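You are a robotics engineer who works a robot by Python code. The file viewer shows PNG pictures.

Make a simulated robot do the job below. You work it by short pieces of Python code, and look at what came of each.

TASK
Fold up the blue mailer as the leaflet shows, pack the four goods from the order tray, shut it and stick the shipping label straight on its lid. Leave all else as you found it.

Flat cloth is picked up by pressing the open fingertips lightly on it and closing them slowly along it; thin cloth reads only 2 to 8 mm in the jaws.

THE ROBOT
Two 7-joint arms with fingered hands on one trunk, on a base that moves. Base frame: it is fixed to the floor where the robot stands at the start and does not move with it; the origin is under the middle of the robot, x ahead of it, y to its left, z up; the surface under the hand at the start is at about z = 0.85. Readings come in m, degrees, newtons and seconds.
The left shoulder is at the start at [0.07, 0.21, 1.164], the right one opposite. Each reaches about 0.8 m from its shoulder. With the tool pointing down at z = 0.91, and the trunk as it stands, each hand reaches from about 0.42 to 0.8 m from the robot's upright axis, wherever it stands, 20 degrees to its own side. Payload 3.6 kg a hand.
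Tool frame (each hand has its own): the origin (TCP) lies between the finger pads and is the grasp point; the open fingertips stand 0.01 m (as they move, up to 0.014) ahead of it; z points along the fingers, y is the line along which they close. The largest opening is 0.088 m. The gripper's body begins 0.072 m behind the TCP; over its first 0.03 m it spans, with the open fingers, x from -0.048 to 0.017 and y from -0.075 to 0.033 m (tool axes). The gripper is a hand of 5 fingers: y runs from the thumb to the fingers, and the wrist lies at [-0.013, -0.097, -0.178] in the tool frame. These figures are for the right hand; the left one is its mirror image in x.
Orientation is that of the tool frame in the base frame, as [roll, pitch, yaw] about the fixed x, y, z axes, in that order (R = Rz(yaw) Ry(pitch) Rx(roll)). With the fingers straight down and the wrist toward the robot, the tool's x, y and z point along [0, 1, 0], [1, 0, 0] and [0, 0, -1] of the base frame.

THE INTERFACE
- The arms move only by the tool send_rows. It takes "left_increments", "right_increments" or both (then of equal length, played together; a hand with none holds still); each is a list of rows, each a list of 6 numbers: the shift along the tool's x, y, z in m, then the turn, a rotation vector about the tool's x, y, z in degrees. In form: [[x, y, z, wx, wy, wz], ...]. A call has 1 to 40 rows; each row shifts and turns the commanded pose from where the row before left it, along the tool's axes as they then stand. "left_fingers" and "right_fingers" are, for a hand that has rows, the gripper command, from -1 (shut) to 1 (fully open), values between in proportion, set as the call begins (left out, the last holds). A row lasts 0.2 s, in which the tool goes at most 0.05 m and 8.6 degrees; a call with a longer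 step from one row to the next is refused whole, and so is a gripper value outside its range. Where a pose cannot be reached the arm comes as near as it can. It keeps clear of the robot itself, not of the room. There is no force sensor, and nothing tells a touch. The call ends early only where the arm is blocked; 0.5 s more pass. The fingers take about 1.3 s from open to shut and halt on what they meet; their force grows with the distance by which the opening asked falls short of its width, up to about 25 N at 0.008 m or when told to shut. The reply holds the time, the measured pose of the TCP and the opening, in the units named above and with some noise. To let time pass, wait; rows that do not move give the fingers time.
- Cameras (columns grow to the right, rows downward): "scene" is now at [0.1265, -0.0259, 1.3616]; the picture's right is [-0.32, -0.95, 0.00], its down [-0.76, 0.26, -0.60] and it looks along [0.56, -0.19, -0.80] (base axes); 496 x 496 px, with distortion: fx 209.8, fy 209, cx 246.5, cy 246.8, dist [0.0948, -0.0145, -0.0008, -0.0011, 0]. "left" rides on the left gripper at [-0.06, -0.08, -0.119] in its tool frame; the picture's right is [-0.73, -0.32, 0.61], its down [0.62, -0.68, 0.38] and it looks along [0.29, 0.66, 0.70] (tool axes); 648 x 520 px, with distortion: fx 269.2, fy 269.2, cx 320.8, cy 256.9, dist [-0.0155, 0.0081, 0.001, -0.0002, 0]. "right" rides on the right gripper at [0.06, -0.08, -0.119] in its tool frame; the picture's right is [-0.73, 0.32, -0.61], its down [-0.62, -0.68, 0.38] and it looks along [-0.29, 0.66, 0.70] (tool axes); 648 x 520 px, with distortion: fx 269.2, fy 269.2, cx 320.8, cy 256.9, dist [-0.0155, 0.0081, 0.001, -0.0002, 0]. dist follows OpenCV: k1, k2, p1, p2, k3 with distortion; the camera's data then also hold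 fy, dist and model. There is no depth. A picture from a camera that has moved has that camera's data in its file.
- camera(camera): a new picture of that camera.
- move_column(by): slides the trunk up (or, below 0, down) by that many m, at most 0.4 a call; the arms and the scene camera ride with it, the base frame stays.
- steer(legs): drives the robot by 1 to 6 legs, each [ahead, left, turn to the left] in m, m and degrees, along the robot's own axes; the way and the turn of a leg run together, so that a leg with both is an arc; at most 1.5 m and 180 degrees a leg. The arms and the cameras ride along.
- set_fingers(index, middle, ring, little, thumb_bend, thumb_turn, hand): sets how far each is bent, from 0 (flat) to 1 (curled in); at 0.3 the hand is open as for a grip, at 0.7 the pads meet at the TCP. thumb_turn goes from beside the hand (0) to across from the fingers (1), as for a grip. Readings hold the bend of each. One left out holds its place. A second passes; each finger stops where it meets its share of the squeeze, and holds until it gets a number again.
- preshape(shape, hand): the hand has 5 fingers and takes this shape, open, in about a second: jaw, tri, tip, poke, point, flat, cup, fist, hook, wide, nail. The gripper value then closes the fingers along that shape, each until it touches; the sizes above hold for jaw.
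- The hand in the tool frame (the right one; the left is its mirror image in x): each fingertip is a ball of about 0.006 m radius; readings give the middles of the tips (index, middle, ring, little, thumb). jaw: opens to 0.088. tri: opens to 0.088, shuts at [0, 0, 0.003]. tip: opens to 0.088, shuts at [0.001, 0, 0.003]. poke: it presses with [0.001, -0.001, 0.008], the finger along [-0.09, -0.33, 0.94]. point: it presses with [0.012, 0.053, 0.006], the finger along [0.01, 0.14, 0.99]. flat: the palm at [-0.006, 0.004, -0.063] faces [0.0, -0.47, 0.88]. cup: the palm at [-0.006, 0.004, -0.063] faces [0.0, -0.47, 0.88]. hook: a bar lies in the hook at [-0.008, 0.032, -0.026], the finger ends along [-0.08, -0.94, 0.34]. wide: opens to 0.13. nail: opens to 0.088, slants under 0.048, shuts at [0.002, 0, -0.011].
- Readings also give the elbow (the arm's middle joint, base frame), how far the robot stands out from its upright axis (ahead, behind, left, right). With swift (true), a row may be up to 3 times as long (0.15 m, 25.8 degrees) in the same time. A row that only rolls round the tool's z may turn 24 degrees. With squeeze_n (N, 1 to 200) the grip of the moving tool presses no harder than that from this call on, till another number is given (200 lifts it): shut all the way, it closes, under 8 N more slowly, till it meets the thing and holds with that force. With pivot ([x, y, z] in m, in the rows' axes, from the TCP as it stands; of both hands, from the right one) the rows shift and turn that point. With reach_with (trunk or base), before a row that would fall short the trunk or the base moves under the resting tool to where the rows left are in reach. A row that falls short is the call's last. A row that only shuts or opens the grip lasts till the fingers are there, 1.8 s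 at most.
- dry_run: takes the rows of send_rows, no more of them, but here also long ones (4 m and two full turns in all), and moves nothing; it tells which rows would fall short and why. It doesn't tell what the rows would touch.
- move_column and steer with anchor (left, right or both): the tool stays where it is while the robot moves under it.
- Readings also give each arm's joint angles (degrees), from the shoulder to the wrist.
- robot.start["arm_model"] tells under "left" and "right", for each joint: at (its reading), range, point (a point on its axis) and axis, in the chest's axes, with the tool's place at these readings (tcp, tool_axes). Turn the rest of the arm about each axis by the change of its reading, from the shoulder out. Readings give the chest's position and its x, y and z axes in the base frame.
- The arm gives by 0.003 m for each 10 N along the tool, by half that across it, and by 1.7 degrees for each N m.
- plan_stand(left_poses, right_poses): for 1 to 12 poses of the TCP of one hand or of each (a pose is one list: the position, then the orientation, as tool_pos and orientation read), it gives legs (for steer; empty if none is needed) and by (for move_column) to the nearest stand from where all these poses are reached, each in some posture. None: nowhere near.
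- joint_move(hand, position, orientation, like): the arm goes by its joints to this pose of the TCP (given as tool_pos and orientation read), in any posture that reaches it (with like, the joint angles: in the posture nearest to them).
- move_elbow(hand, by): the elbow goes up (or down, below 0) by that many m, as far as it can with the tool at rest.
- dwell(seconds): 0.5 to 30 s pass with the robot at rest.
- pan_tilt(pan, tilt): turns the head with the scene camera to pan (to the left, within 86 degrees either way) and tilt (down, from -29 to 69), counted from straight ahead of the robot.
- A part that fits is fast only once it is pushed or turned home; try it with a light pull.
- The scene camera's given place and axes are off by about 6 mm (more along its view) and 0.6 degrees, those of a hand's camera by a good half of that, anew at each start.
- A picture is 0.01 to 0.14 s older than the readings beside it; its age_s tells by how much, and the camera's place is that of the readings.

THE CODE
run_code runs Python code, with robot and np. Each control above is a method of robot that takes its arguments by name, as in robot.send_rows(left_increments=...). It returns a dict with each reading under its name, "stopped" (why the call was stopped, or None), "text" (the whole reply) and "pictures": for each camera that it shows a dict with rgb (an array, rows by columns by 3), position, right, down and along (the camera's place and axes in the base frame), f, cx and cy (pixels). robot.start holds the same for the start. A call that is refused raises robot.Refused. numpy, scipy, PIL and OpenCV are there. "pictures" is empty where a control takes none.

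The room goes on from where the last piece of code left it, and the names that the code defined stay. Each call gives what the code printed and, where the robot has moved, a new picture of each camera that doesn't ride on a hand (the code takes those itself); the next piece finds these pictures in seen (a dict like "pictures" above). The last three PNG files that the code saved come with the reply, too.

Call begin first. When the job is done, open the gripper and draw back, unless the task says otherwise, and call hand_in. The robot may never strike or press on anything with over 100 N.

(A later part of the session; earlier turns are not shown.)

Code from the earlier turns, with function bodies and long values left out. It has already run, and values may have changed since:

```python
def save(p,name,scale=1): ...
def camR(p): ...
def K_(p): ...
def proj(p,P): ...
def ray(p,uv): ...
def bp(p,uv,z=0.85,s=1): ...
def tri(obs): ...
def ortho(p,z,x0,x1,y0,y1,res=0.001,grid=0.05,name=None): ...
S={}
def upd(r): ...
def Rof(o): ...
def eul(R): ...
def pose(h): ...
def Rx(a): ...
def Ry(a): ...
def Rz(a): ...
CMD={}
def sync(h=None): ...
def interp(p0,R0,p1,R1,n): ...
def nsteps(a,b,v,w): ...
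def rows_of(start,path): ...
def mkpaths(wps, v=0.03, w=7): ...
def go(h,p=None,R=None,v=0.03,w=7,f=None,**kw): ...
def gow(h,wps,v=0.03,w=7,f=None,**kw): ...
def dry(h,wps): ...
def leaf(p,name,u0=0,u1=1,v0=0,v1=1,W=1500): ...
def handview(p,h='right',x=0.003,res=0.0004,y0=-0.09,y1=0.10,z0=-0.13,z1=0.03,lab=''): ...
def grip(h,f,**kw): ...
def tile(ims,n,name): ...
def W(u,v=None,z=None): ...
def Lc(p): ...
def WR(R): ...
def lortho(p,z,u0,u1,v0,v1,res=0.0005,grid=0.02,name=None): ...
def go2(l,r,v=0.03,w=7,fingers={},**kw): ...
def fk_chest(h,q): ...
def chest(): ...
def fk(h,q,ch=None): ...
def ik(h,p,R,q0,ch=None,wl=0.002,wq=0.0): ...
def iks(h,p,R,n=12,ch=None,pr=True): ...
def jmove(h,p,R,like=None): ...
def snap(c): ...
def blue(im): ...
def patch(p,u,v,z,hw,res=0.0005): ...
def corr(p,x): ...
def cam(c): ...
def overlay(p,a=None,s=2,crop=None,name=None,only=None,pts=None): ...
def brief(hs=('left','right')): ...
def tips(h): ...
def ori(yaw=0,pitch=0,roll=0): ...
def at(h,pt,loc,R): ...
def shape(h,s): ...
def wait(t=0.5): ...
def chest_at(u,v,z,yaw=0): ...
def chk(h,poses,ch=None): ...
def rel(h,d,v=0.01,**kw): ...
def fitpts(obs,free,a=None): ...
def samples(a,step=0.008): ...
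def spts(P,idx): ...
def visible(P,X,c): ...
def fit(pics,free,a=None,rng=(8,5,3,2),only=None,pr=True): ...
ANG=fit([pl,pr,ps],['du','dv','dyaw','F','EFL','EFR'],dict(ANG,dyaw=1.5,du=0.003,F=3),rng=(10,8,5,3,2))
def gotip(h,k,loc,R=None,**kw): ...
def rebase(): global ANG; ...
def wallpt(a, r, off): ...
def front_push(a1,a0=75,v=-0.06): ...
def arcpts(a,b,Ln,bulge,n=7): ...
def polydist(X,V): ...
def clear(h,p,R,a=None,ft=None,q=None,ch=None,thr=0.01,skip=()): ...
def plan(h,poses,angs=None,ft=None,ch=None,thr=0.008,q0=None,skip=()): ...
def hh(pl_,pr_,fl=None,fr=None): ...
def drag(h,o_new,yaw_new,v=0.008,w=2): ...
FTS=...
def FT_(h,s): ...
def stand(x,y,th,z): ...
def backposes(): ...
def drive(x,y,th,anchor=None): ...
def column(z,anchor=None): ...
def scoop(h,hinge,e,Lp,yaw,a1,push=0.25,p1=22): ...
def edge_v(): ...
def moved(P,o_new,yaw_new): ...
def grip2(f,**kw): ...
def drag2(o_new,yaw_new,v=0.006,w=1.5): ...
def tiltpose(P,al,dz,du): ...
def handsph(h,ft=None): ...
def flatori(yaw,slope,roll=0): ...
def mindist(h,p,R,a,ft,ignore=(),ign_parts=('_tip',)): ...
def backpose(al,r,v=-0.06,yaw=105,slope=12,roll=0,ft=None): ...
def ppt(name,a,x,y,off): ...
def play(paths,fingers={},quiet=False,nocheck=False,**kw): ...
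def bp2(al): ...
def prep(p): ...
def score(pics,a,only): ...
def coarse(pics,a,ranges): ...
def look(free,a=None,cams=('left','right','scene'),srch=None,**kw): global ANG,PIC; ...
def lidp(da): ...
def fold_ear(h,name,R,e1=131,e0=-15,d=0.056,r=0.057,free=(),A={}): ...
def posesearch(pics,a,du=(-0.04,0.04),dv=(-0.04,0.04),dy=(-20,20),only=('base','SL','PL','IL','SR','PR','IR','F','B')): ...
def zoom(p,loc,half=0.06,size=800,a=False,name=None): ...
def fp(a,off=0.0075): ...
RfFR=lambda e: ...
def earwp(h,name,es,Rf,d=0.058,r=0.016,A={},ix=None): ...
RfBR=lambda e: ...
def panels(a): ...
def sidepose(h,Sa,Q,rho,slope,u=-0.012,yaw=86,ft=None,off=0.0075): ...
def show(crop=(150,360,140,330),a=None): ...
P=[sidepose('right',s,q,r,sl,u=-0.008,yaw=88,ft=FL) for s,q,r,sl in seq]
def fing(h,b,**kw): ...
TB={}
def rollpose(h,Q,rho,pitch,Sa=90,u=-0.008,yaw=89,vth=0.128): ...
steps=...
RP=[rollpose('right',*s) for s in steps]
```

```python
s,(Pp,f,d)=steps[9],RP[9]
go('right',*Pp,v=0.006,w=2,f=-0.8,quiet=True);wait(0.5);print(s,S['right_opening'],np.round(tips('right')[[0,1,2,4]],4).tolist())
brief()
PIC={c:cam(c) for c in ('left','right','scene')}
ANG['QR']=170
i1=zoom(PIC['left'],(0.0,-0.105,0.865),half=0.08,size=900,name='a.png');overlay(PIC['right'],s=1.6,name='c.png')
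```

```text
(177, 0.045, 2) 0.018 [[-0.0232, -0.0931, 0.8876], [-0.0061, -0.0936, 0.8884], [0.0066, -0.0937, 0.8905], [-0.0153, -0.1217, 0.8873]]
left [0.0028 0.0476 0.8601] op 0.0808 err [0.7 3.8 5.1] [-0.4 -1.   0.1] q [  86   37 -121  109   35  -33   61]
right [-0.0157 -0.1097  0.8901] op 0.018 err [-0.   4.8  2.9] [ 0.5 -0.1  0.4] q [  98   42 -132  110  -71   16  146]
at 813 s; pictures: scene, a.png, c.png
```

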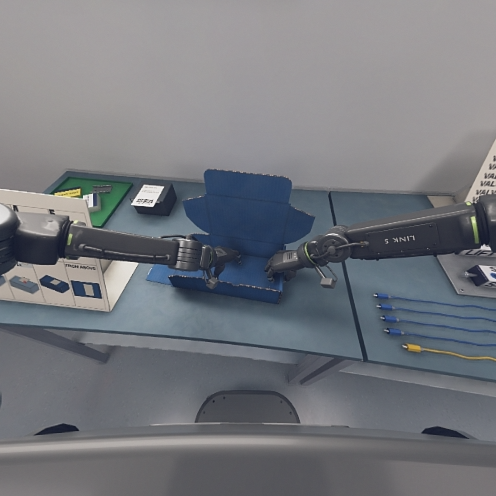

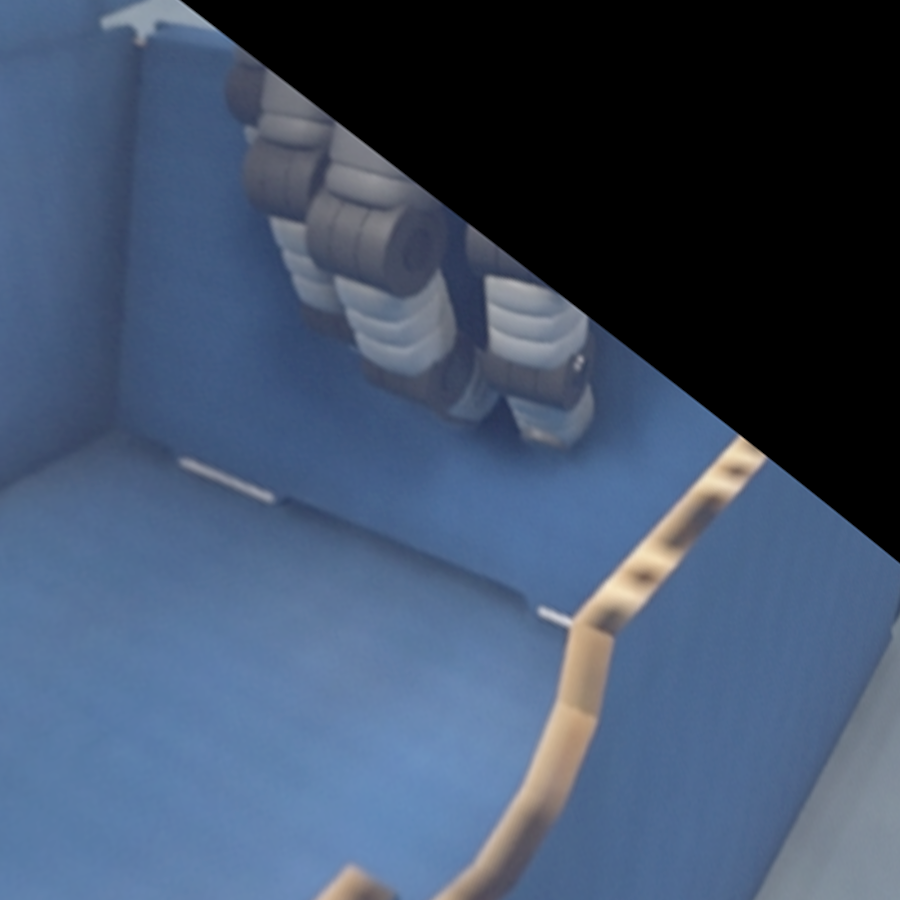

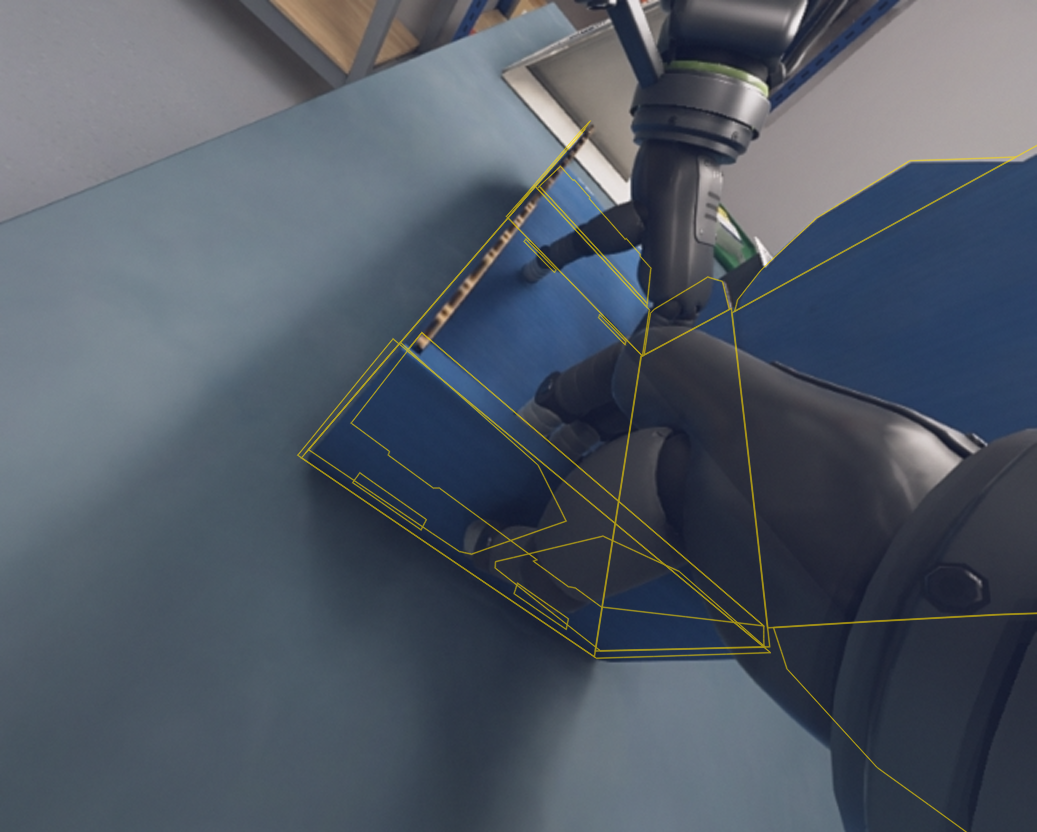

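```python
print(S['robot x, y, heading'],S['chest position'],S['chest axes'])
look(['du','dv','dyaw','SR','QR','F','B'],dict(QR=163,du=0.002,dv=0.003,dyaw=-0.4),srch={'SR':(80,105),'QR':(150,182),'dv':(-0.002,0.008)})
show()
```

```text
[-0.0209, -0.4592, 12.0] [-0.0181, -0.4609, 1.2248] [[0.9783, 0.2073, -0.0009], [-0.2073, 0.9783, -0.0015], [0.0005, 0.0017, 1.0]]
Traceback (most recent call last):
  File "code78", line 27, in look
    if srch: A=coarse(list(PIC.values()),A,srch);kw.setdefault('rng',(4,3,2))
               ~~~~~~^^^^^^^^^^^^^^^^^^^^^^^^^^^
  File "code78", line 22, in coarse
    sc=[score(pics,dict(a,**{k:x}),only) for x in xs];a[k]=float(xs[int(np.argmax(sc))])
        ~~~~~^^^^^^^^^^^^^^^^^^^^^^^^^^^
  File "code78", line 10, in score
    f=prep(p);uv=proj(p,W(X));t2=proj(p,W(X+Tn*0.01))-uv;t2/=np.linalg.norm(t2,axis=1)[:,None]+1e-9;nr=np.c_[-t2[:,1],t2[:,0]]
                        ~^^^
  File "code14", line 5, in W
    return q@Rz(BOX['yaw']).T+BOX['o']
           ~^~~~~~~~~~~~~~~~~
ValueError: matmul: Input operand 1 has a mismatch in its core dimension 0, with gufunc signature (n?,k),(k,m?)->(n?,m?) (size 3 is different from 0)
at 815 s; pictures: none, as the robot has not moved
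```

```python
look(['du','dv','dyaw','SR','QR','F','B'],dict(QR=163,du=0.002,dv=0.003,dyaw=-0.4,SR=91))
show()
```

```text
{'du': 0.0001, 'dv': 0.0003, 'dyaw': -0.6, 'SR': 94.6, 'QR': 163.6, 'F': 92.2, 'B': 85.3} n 653 med 0.38
at 817 s; pictures: a.png, b.png, c.png
```

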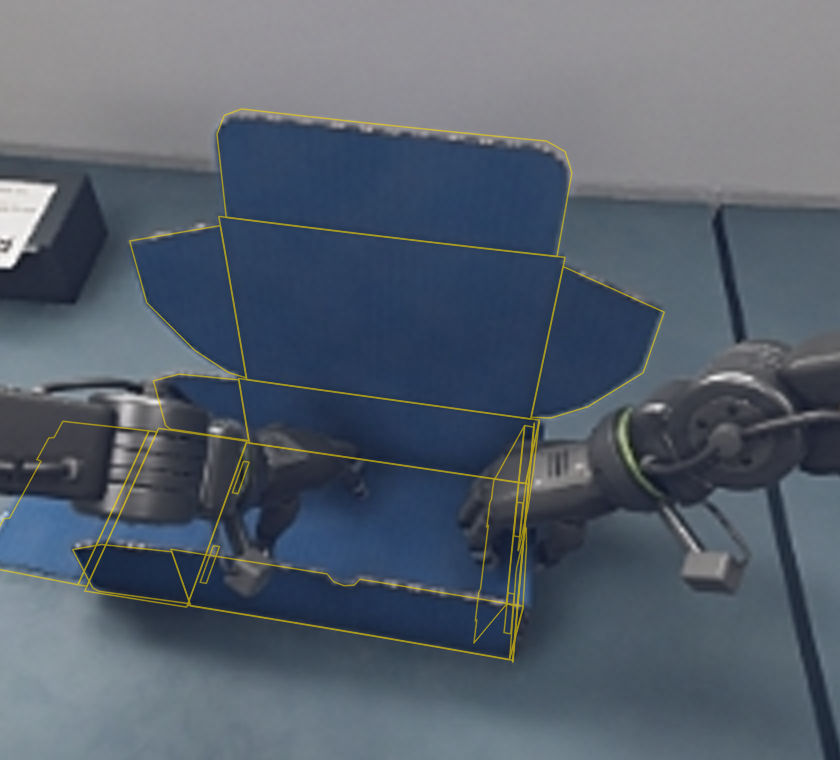

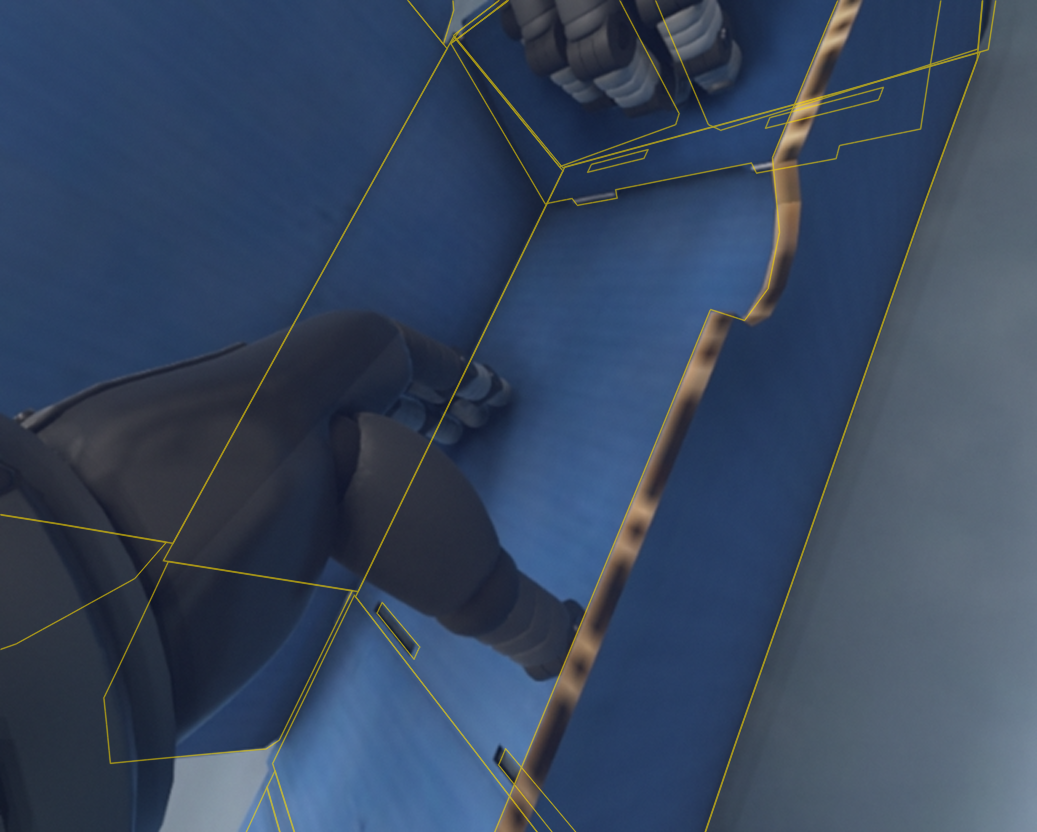

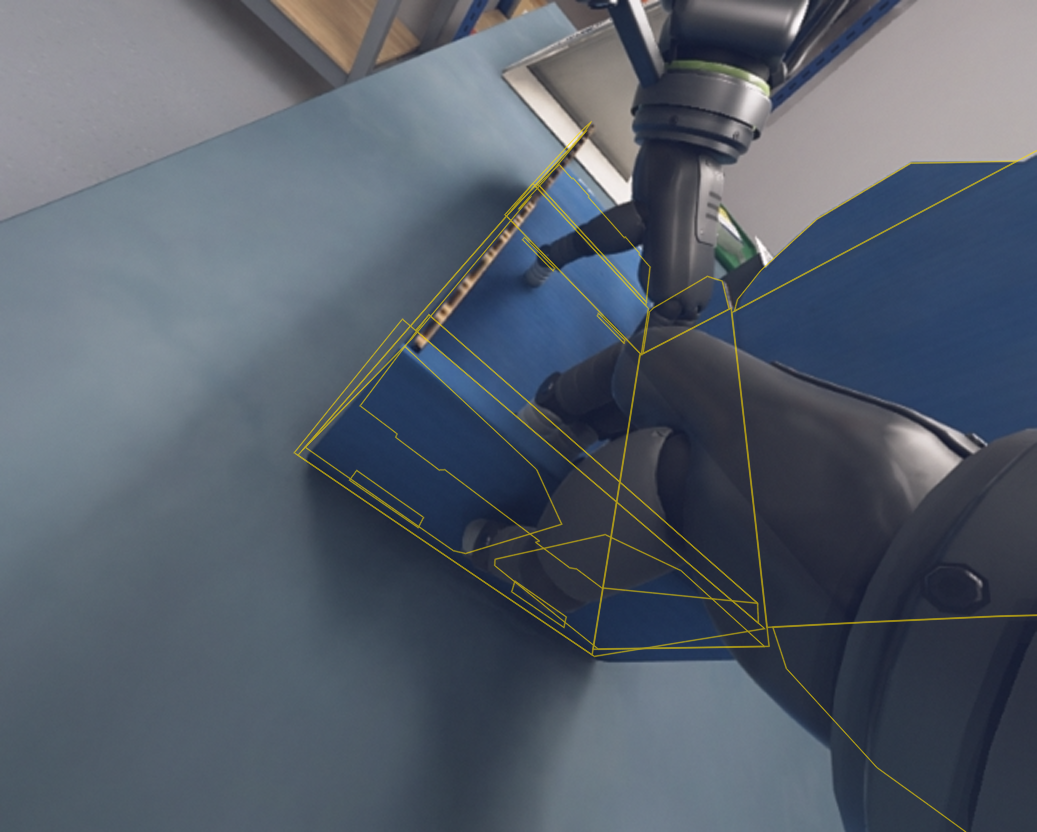

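```python
p=PIC['left']
for uv in [(577,202),(613,196),(753,168),(547,203)]:
    for z in (0.852,0.856,0.860):
        print(uv,z,np.round(Lc(bp(p,uv,z,1.6)),4))
i1=zoom(PIC['right'],(-0.07,-0.117,0.925),half=0.025,size=600);i2=zoom(PIC['left'],(0.07,-0.115,0.925),half=0.03,size=600);i3=zoom(PIC['scene'],(-0.07,-0.117,0.91),half=0.05,size=600);i4=zoom(PIC['left'],(0.04,-0.095,0.853),half=0.04,size=600)
tile([i1,i2,i3,i4],2,'a.png')
```

```text
(577, 202) 0.852 [ 0.0518 -0.0925  0.852 ]
(577, 202) 0.856 [ 0.0469 -0.0882  0.856 ]
(577, 202) 0.86 [ 0.042  -0.0838  0.86  ]
(613, 196) 0.852 [ 0.0306 -0.0918  0.852 ]
(613, 196) 0.856 [ 0.0264 -0.0875  0.856 ]
(613, 196) 0.86 [ 0.0222 -0.0832  0.86  ]
(753, 168) 0.852 [-0.0282 -0.0922  0.852 ]
(753, 168) 0.856 [-0.0304 -0.0879  0.856 ]
(753, 168) 0.86 [-0.0327 -0.0835  0.86  ]
(547, 203) 0.852 [ 0.0738 -0.096   0.852 ]
(547, 203) 0.856 [ 0.0682 -0.0915  0.856 ]
(547, 203) 0.86 [ 0.0626 -0.087   0.86  ]
at 817 s; pictures: a.png
```

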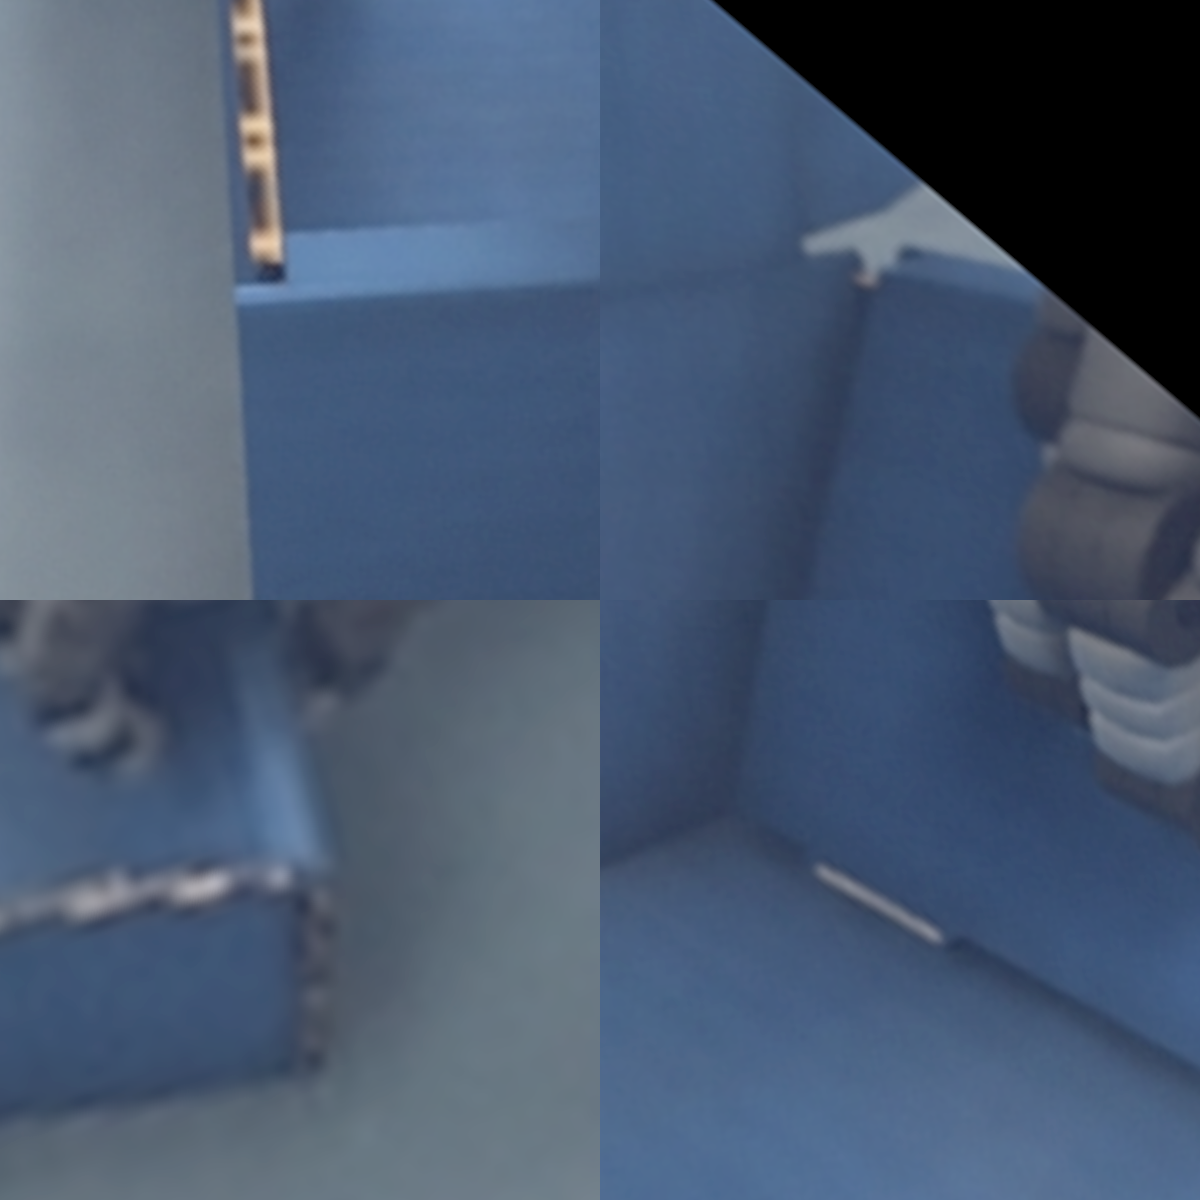

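```python
ANG.update(du=0.002,dv=0.003,dyaw=-0.4,SR=90,QR=164,F=90.3,B=86.2)
p0,R0=pose('right');th=np.array(S['right_fingertips'][4]);thw=tips('right')[4]
print(th,thw)
for pt,dz in((2,0.0),(7,0.0),(12,0.0),(16,0.0)):
    go('right',*at('right',th,thw+[0,-0.001,dz],ori(89,pt)),v=0.004,w=1.5,f=-1.0);print(pt,S['right_opening'],np.round(tips('right')[[0,1,2,4]],4).tolist())
    if S['right_opening']<0.011: break
brief(['left'])
PIC={c:cam(c) for c in ('left','right','scene')}
zoom(PIC['left'],(0.0,-0.105,0.875),half=0.08,size=900,name='a.png');overlay(PIC['right'],s=1.6,name='c.png')
```

```text
[-0.0005 -0.0121  0.0023] [-0.01533034 -0.12167805  0.88727527]
right [-0.0162 -0.1093  0.8905] op 0.0156 err [-0.6  1.4  0.5] [0.1 0.1 0.3] q [  99   41 -133  110  -72   16  147]
2 0.0156 [[-0.0199, -0.0956, 0.8893], [-0.006, -0.0961, 0.8876], [0.0072, -0.097, 0.8931], [-0.0158, -0.1213, 0.8878]]
right [-0.0167 -0.1102  0.8898] op 0.0145 err [-1.1  0.7 -1.2] [-0.1  0.1  0.3] q [  93   46 -127  110  -68   17  138]
7 0.0145 [[-0.0225, -0.099, 0.8896], [-0.0079, -0.0977, 0.8882], [0.0066, -0.0983, 0.8935], [-0.0166, -0.1223, 0.8863]]
right [-0.0179 -0.1123  0.8917] op 0.0136 err [-2.3 -1.  -0.3] [-0.1 -0.   0.1] q [  85   51 -119  110  -62   18  128]
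12 0.0136 [[-0.0228, -0.1024, 0.8919], [-0.0094, -0.1007, 0.8919], [0.0048, -0.1004, 0.8954], [-0.018, -0.1222, 0.8885]]
right [-0.018  -0.1127  0.8907] op 0.0123 err [-2.3 -1.  -2.1] [-0.6  0.1  0.2] q [  79   53 -112  109  -58   19  120]
16 0.0123 [[-0.0243, -0.1038, 0.8918], [-0.0107, -0.1033, 0.8908], [0.0044, -0.1039, 0.8948], [-0.0183, -0.1224, 0.8865]]
left [0.0033 0.0456 0.8611] op 0.0824 err [1.2 1.8 6.1] [-0.1 -1.1  0.2] q [  86   38 -121  109   35  -33   61]
at 825 s; pictures: scene, a.png, c.png
```

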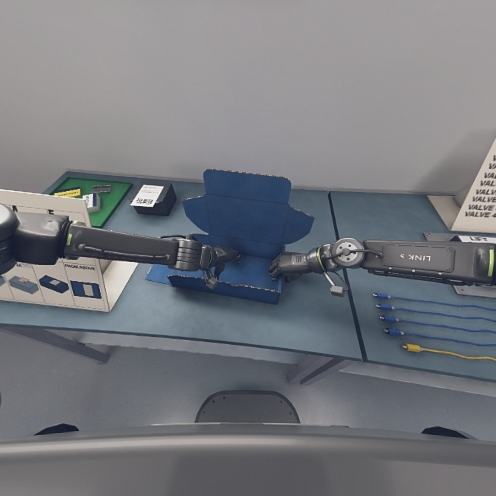

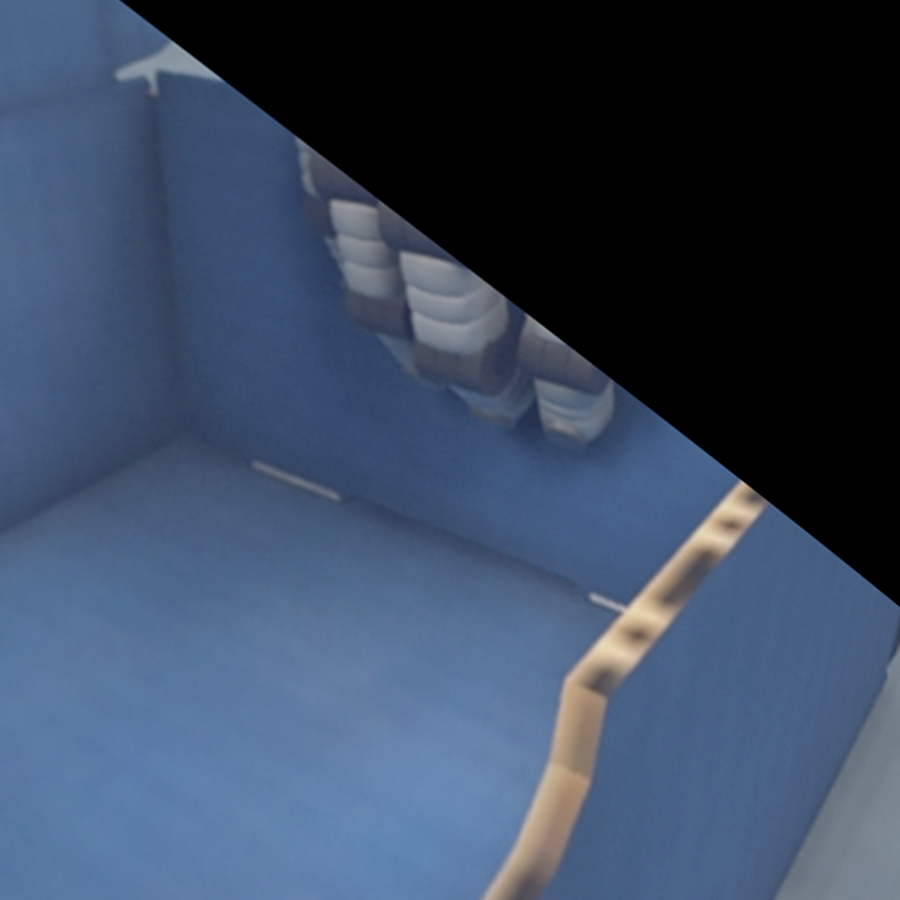

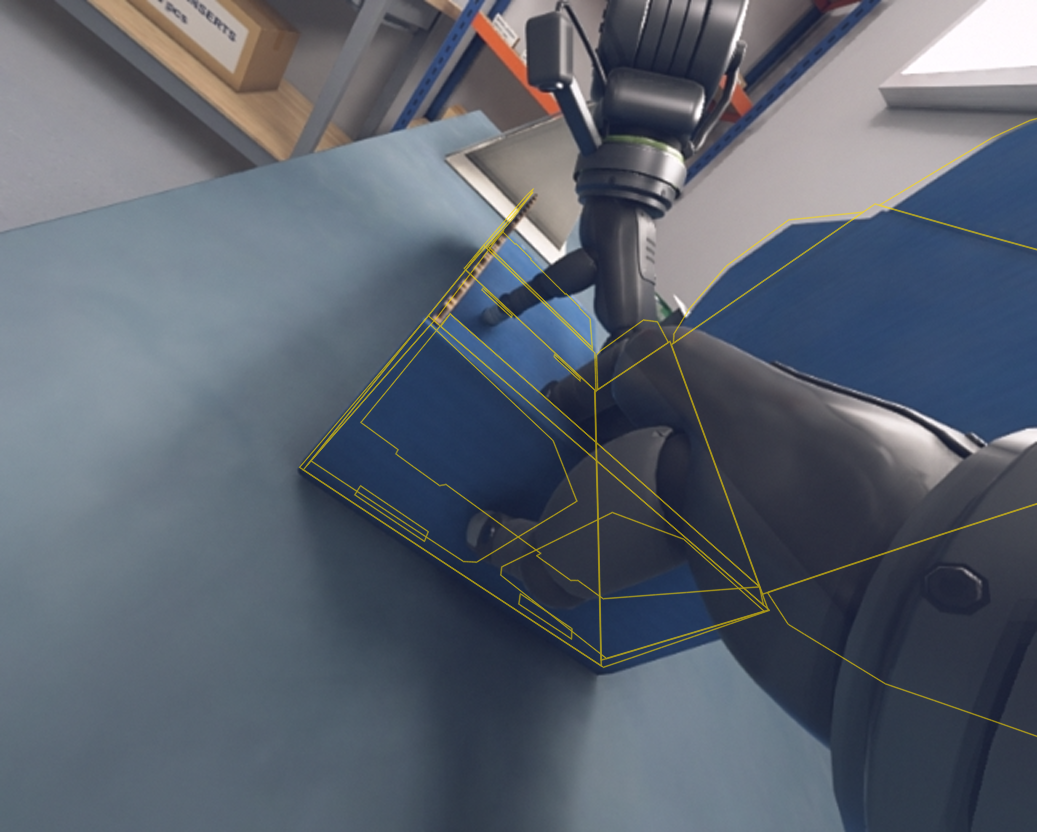

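```python
def tabview(p,sg=-1,name=None,z=0.853):
    im=lortho(p,(-0.08,0.08),tuple(sorted((sg*0.07,sg*0.13))),z) if False else None
for pt,dz in((20,0.0),(24,0.0)):
    go('right',*at('right',th,thw+[0,-0.0015,dz],ori(89,pt)),v=0.004,w=1.5,f=-1.0);print(pt,S['right_opening'],np.round(tips('right')[[0,1,2,4]],4).tolist())
brief(['left'])
PIC={c:cam(c) for c in ('left','right','scene')}
ANG.update(QR=178,dv=0.001)
i1=zoom(PIC['left'],(0.02,-0.105,0.865),half=0.06,size=700);i2=zoom(PIC['left'],(0.02,-0.105,0.865),half=0.06,size=700,a=None);tile([i1,i2],2,'a.png');overlay(PIC['right'],s=1.6,name='c.png')
```

```text
right [-0.0174 -0.1137  0.8924] op 0.0081 err [-1.8 -1.1 -1.2] [-0.3  0.4  0.7] q [  71   56 -104  108  -51   22  110]
20 0.0081 [[-0.0205, -0.1057, 0.8926], [-0.0091, -0.1057, 0.8934], [0.0055, -0.105, 0.8953], [-0.0169, -0.1231, 0.8874]]
right [-0.017  -0.1135  0.8928] op 0.0081 err [-1.3 -0.5 -1.5] [-0.9  0.2  0.8] q [ 65  57 -98 107 -46  24 102]
24 0.0081 [[-0.0207, -0.1067, 0.8941], [-0.008, -0.1054, 0.8937], [0.0059, -0.105, 0.8963], [-0.0164, -0.1226, 0.8872]]
left [0.0035 0.0461 0.8612] op 0.0879 err [1.4 2.3 6.2] [-0.3 -1.1  0.4] q [  86   38 -121  109   35  -33   61]
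at 827 s; pictures: scene, a.png, c.png
```

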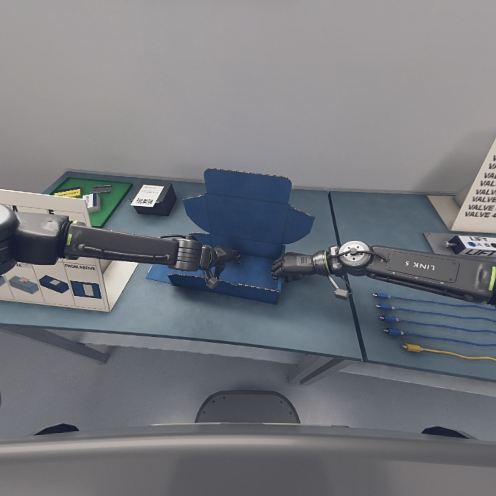

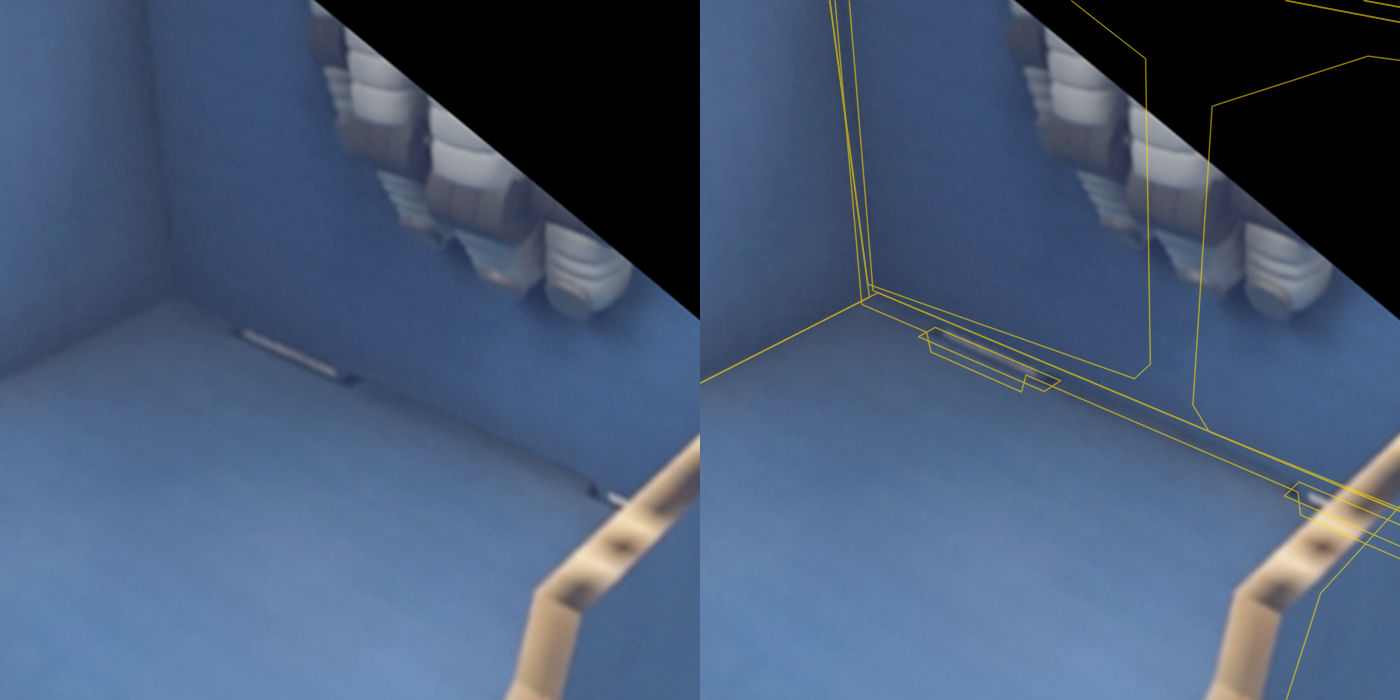

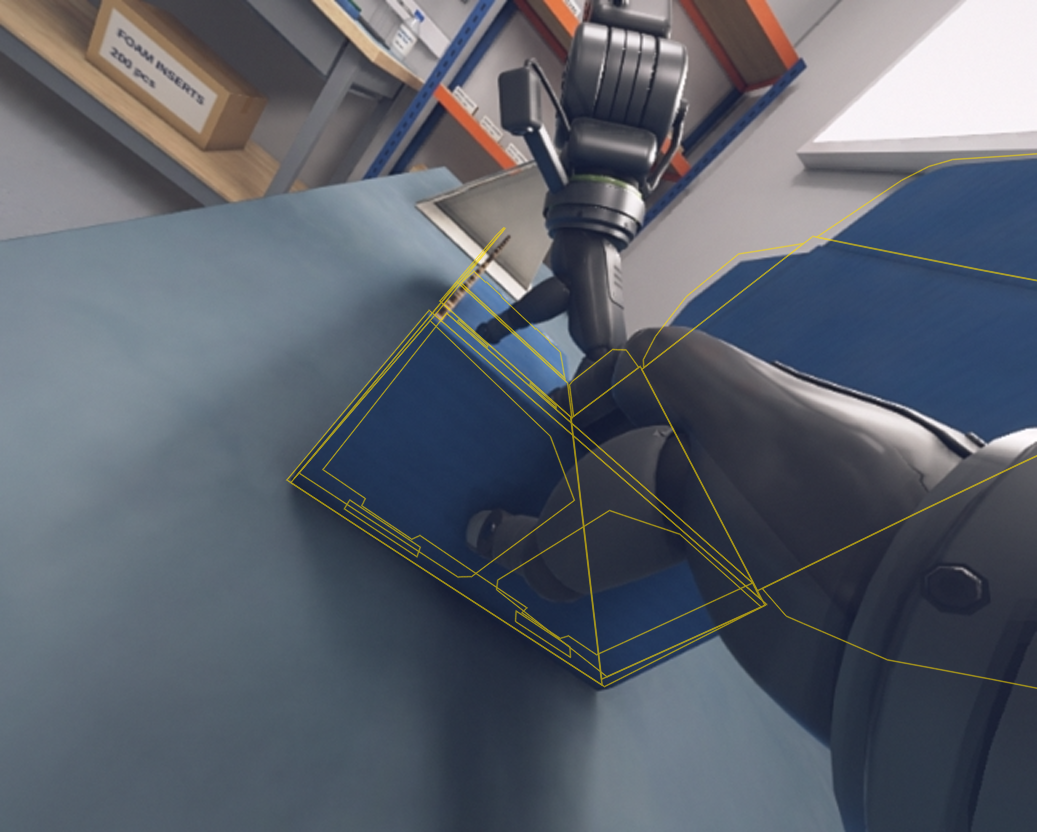

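```python
ims=[]
for pt,dz in((16,-0.001),(8,-0.0015),(2,-0.002)):
    go('right',*at('right',th,thw+[0,-0.0015,dz],ori(89,pt)),v=0.004,w=1.5,f=-1.0);print(pt,S['right_opening'],np.round(tips('right')[[0,1,2,4]],4).tolist())
    ims.append(zoom(cam('left'),(0.04,-0.112,0.858),half=0.035,size=600))
PIC={c:cam(c) for c in ('left','right','scene')}
ims.append(zoom(PIC['left'],(0.07,-0.115,0.925),half=0.03,size=600))
tile(ims,2,'a.png')
```

```text
right [-0.0172 -0.1129  0.8926] op 0.0073 err [-1.5 -0.7  0.8] [-0.1 -0.1  0.5] q [  78   54 -111  109  -57   20  118]
16 0.0073 [[-0.0218, -0.1059, 0.8932], [-0.0076, -0.1036, 0.8923], [0.0056, -0.1057, 0.8972], [-0.0166, -0.1226, 0.8882]]
right [-0.0171 -0.1116  0.8928] op 0.0069 err [-1.5 -0.1  3.1] [-0.1  0.1  0.4] q [  92   47 -125  110  -66   17  136]
8 0.0069 [[-0.0217, -0.1046, 0.8925], [-0.0063, -0.1033, 0.8908], [0.0057, -0.1039, 0.8963], [-0.0166, -0.1218, 0.8898]]
right [-0.0173 -0.1112  0.8923] op 0.0068 err [-1.7 -0.1  4.3] [ 0.  -0.1  0.1] q [ 100   41 -134  111  -72   15  147]
2 0.0068 [[-0.0211, -0.1043, 0.8907], [-0.0075, -0.104, 0.891], [0.0046, -0.1054, 0.8958], [-0.0168, -0.1217, 0.8903]]
at 833 s; pictures: scene, a.png
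```

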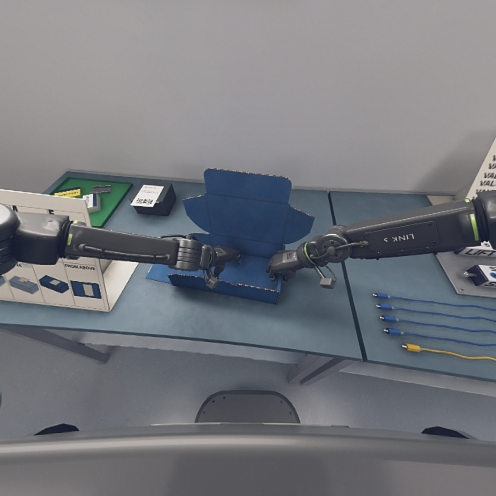

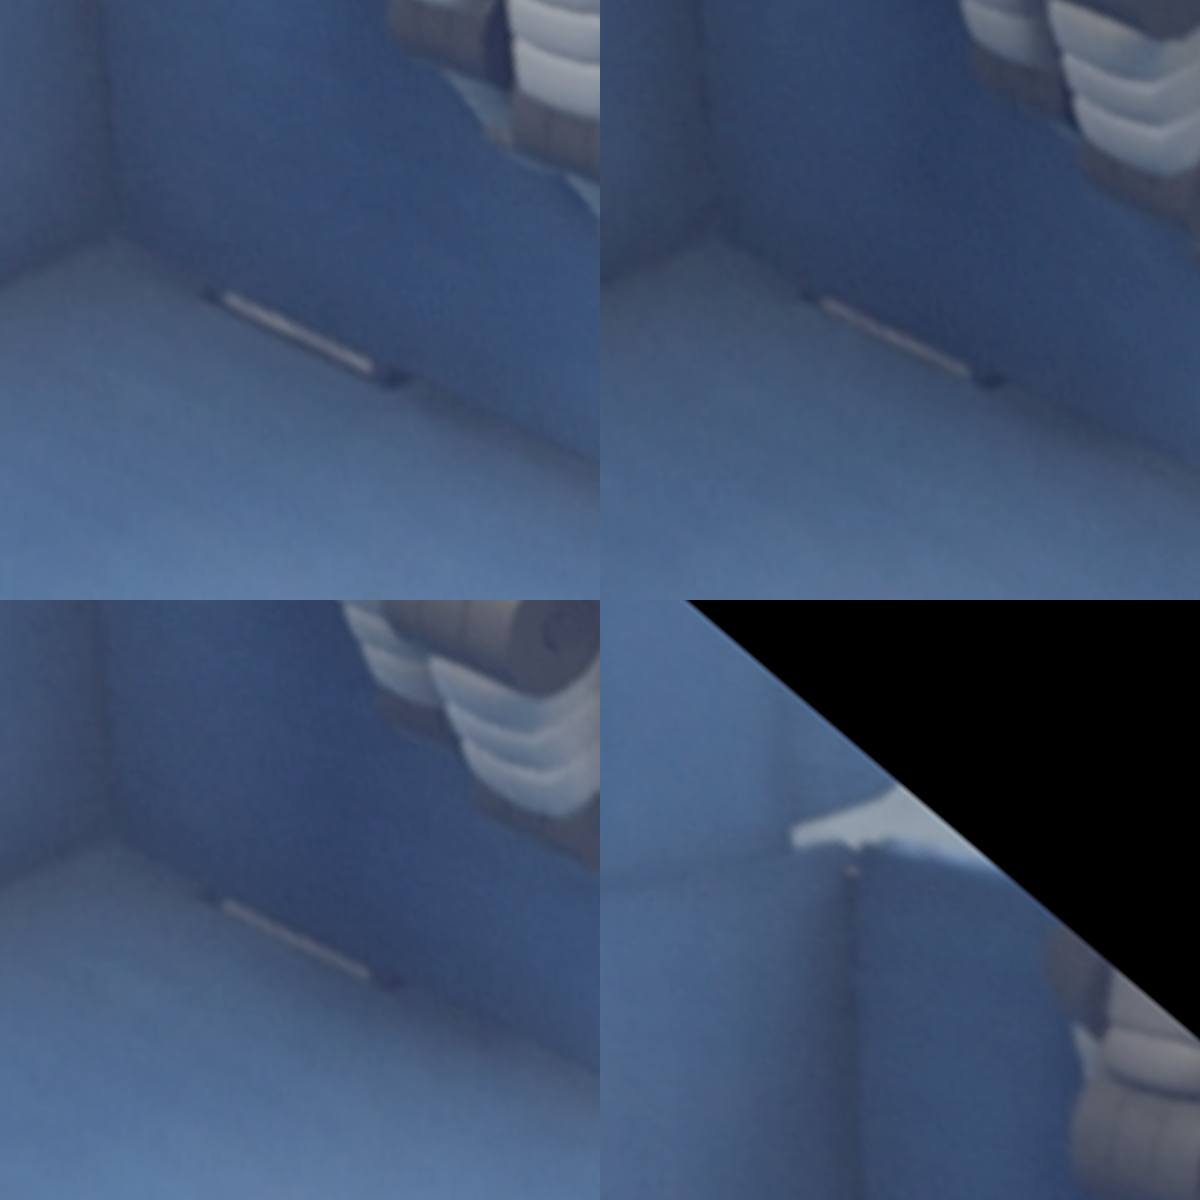

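```python
rel('right',(0,0,0.003),v=0.003)
ims=[]
for f in (-0.65,-0.3):
    grip('right',f);wait(0.5);print(S['right_opening'],np.round(tips('right')[[0,1,2,4]],4).tolist())
    ims.append(zoom(cam('left'),(0.02,-0.112,0.875),half=0.06,size=700))
tile(ims,2,'a.png')
PIC={c:cam(c) for c in ('left','right','scene')};ANG.update(QR=180,SR=90)
overlay(PIC['right'],s=1.6,name='c.png')
```

```text
right [-0.0174 -0.1114  0.8926] op 0.0068 err [-1.8 -0.3  1.6] [-0.1  0.1  0.4] q [ 100   41 -134  111  -71   15  147]
0.0151 [[-0.022, -0.0982, 0.8902], [-0.0084, -0.0974, 0.8889], [0.0058, -0.0982, 0.8929], [-0.0174, -0.1263, 0.8893]]
0.0299 [[-0.0216, -0.0907, 0.8909], [-0.0073, -0.0896, 0.8899], [0.0061, -0.09, 0.8945], [-0.0173, -0.1329, 0.8902]]
at 842 s; pictures: scene, a.png, c.png
```

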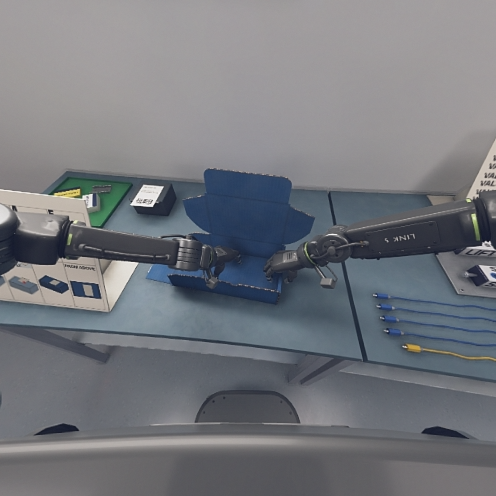

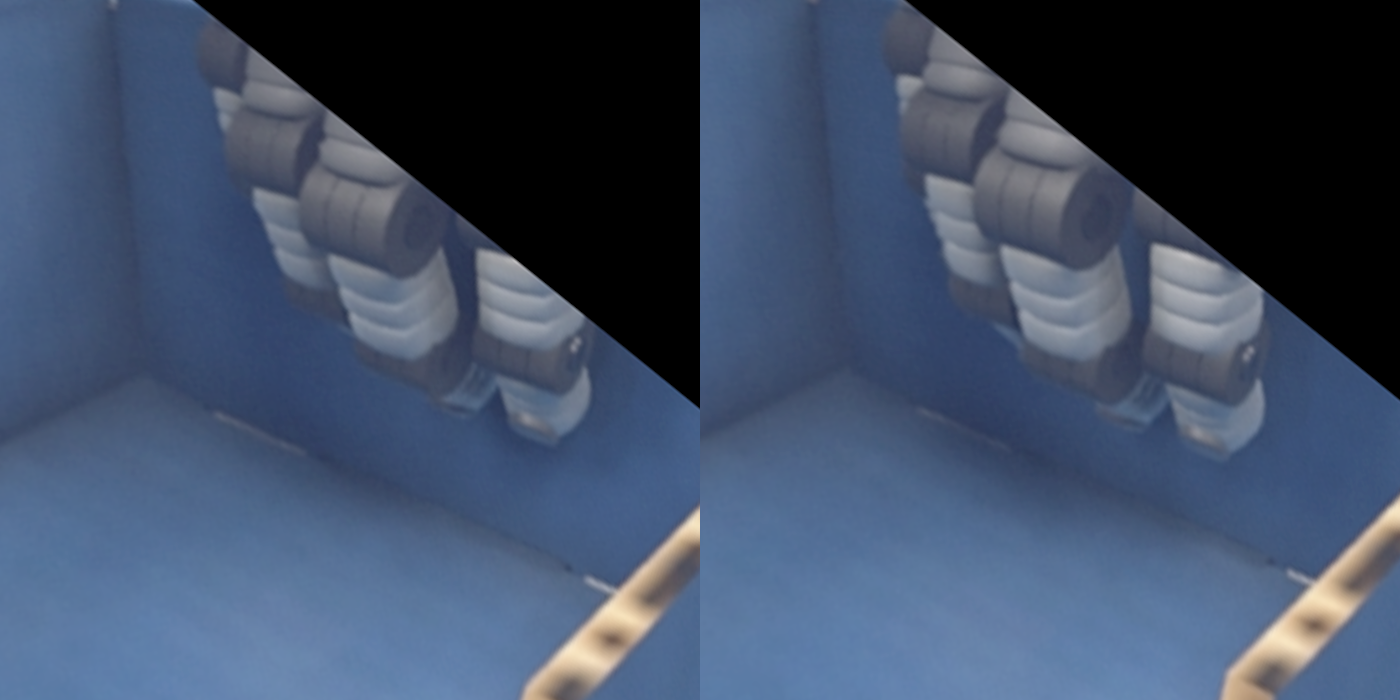

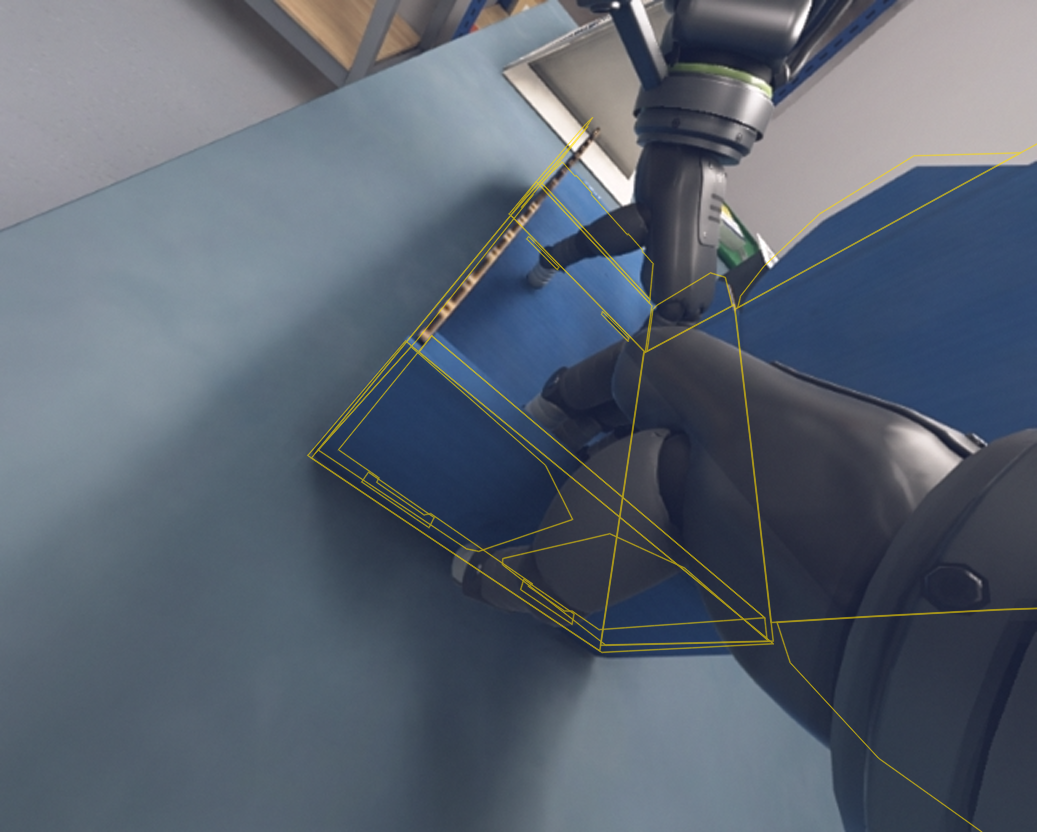

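```python
grip('right',0.0)
rel('right',(0,0,0.06),v=0.015)
go('right',W(-0.04,-0.16,1.02),ori(60,10),v=0.02,w=5)
rel('left',(0,0,0.02),v=0.008)
P=(W(-0.03,0.07,1.03),ori(-25,5));plan('left',[(W(0,0.046,0.97),CMD['left'][1]),P],ft=FT_('left','jaw'))
gow('left',[(W(0,0.046,0.97),CMD['left'][1]),P],v=0.02)
look(['du','dv','dyaw','SR','F','B','EFL','EBL','L','T','DL','DR'],dict(QR=180,SR=90,du=0.002,dv=0.003))
show()
```

```text
right [-0.0183 -0.1135  0.9531] op 0.0428 err [-2.7 -2.3  2.1] [0.  0.  0.2] q [ 109   44 -132  116  -68   21  149]
DRY: right hand would fall short: row 6, 7 (row 6: joint 6, 7 at its end (1 is at the shoulder); short by 0.01 m and 3.0 degrees; another posture of the arm reaches the last pose; with reach_with the robot looks for a place from which the rows are in reach)
right fingertips at the last pose, as now bent (base frame): [[0.406, -0.482, 1.023], [0.419, -0.488, 1.022], [0.432, -0.495, 1.026], [0.443, -0.501, 1.036], [0.385, -0.534, 1.014]]
Traceback (most recent call last):
  File "code120", line 3, in <module>
    go('right',W(-0.04,-0.16,1.02),ori(60,10),v=0.02,w=5)
    ~~^^^^^^^^^^^^^^^^^^^^^^^^^^^^^^^^^^^^^^^^^^^^^^^^^^^
  File "code7", line 44, in go
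    return play(mkpaths({h:[(p,R)]},v,w),{} if f is None else {h:f},**kw)
  File "code74", line 7, in play
    if not r['text'].startswith('every row is in reach'): print('DRY:',r['text'][:700]);raise RuntimeError('dry run failed')
                                                                                        ^^^^^^^^^^^^^^^^^^^^^^^^^^^^^^^^^^^^
RuntimeError: dry run failed
at 846 s; pictures: scene
```

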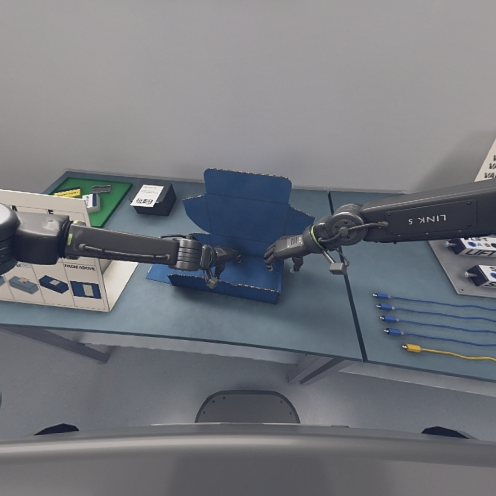

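```python
rel('right',(0,-0.005,0.02),v=0.015)
rel('left',(0,0,0.02),v=0.008)
gow('left',[(W(0,0.046,0.975),CMD['left'][1])],v=0.02)
r=upd(robot.move_elbow(hand='right',by=-0.12));brief()
print(S['right_elbow'],S['left_elbow'],S['chest position'])
look(['du','dv','dyaw','SR','F','B','EFL','EBL','L','T','DL','DR'],dict(QR=180,SR=90,du=0.002,dv=0.003))
show()
```

```text
right [-0.0175 -0.1185  0.9707] op 0.0428 err [-1.9 -2.4 -0.3] [0.  0.  0.2] q [ 111   46 -131  118  -67   24  149]
left [6.000e-04 4.470e-02 8.734e-01] op 0.0818 err [-1.5  0.9 -1.6] [0.3 0.3 0.2] q [  89   37 -122  111   40  -34   59]
left [-6.000e-04  4.610e-02  9.746e-01] op 0.0818 err [-0.6  0.1 -0.4] [0.2 0.3 0.2] q [ 106   40 -122  120   59  -37   52]
left [-5.000e-04  4.630e-02  9.742e-01] op 0.0818 err [-0.5  0.3 -0.8] [0.2 0.3 0.2] q [ 107   40 -123  119   59  -37   52]
right [-0.0179 -0.1168  0.9702] op 0.0428 err [-2.3 -0.6 -0.8] [-0.1  0.2  0.2] q [ 73  54 -84 118 -89  50 158]
[0.3325, -0.8412, 1.1683] [0.2064, -0.0164, 1.2785] [-0.016, -0.4622, 1.2208]
{'du': 0.002, 'dv': 0.0013, 'dyaw': -1.7, 'SR': 90.0, 'F': 92.7, 'B': 87.0, 'EFL': -1.7, 'EBL': 0.4, 'L': -1.6, 'T': 6.1, 'DL': -0.8, 'DR': 1.8} n 843 med 0.35
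at 852 s; pictures: scene, a.png, b.png, c.png
```

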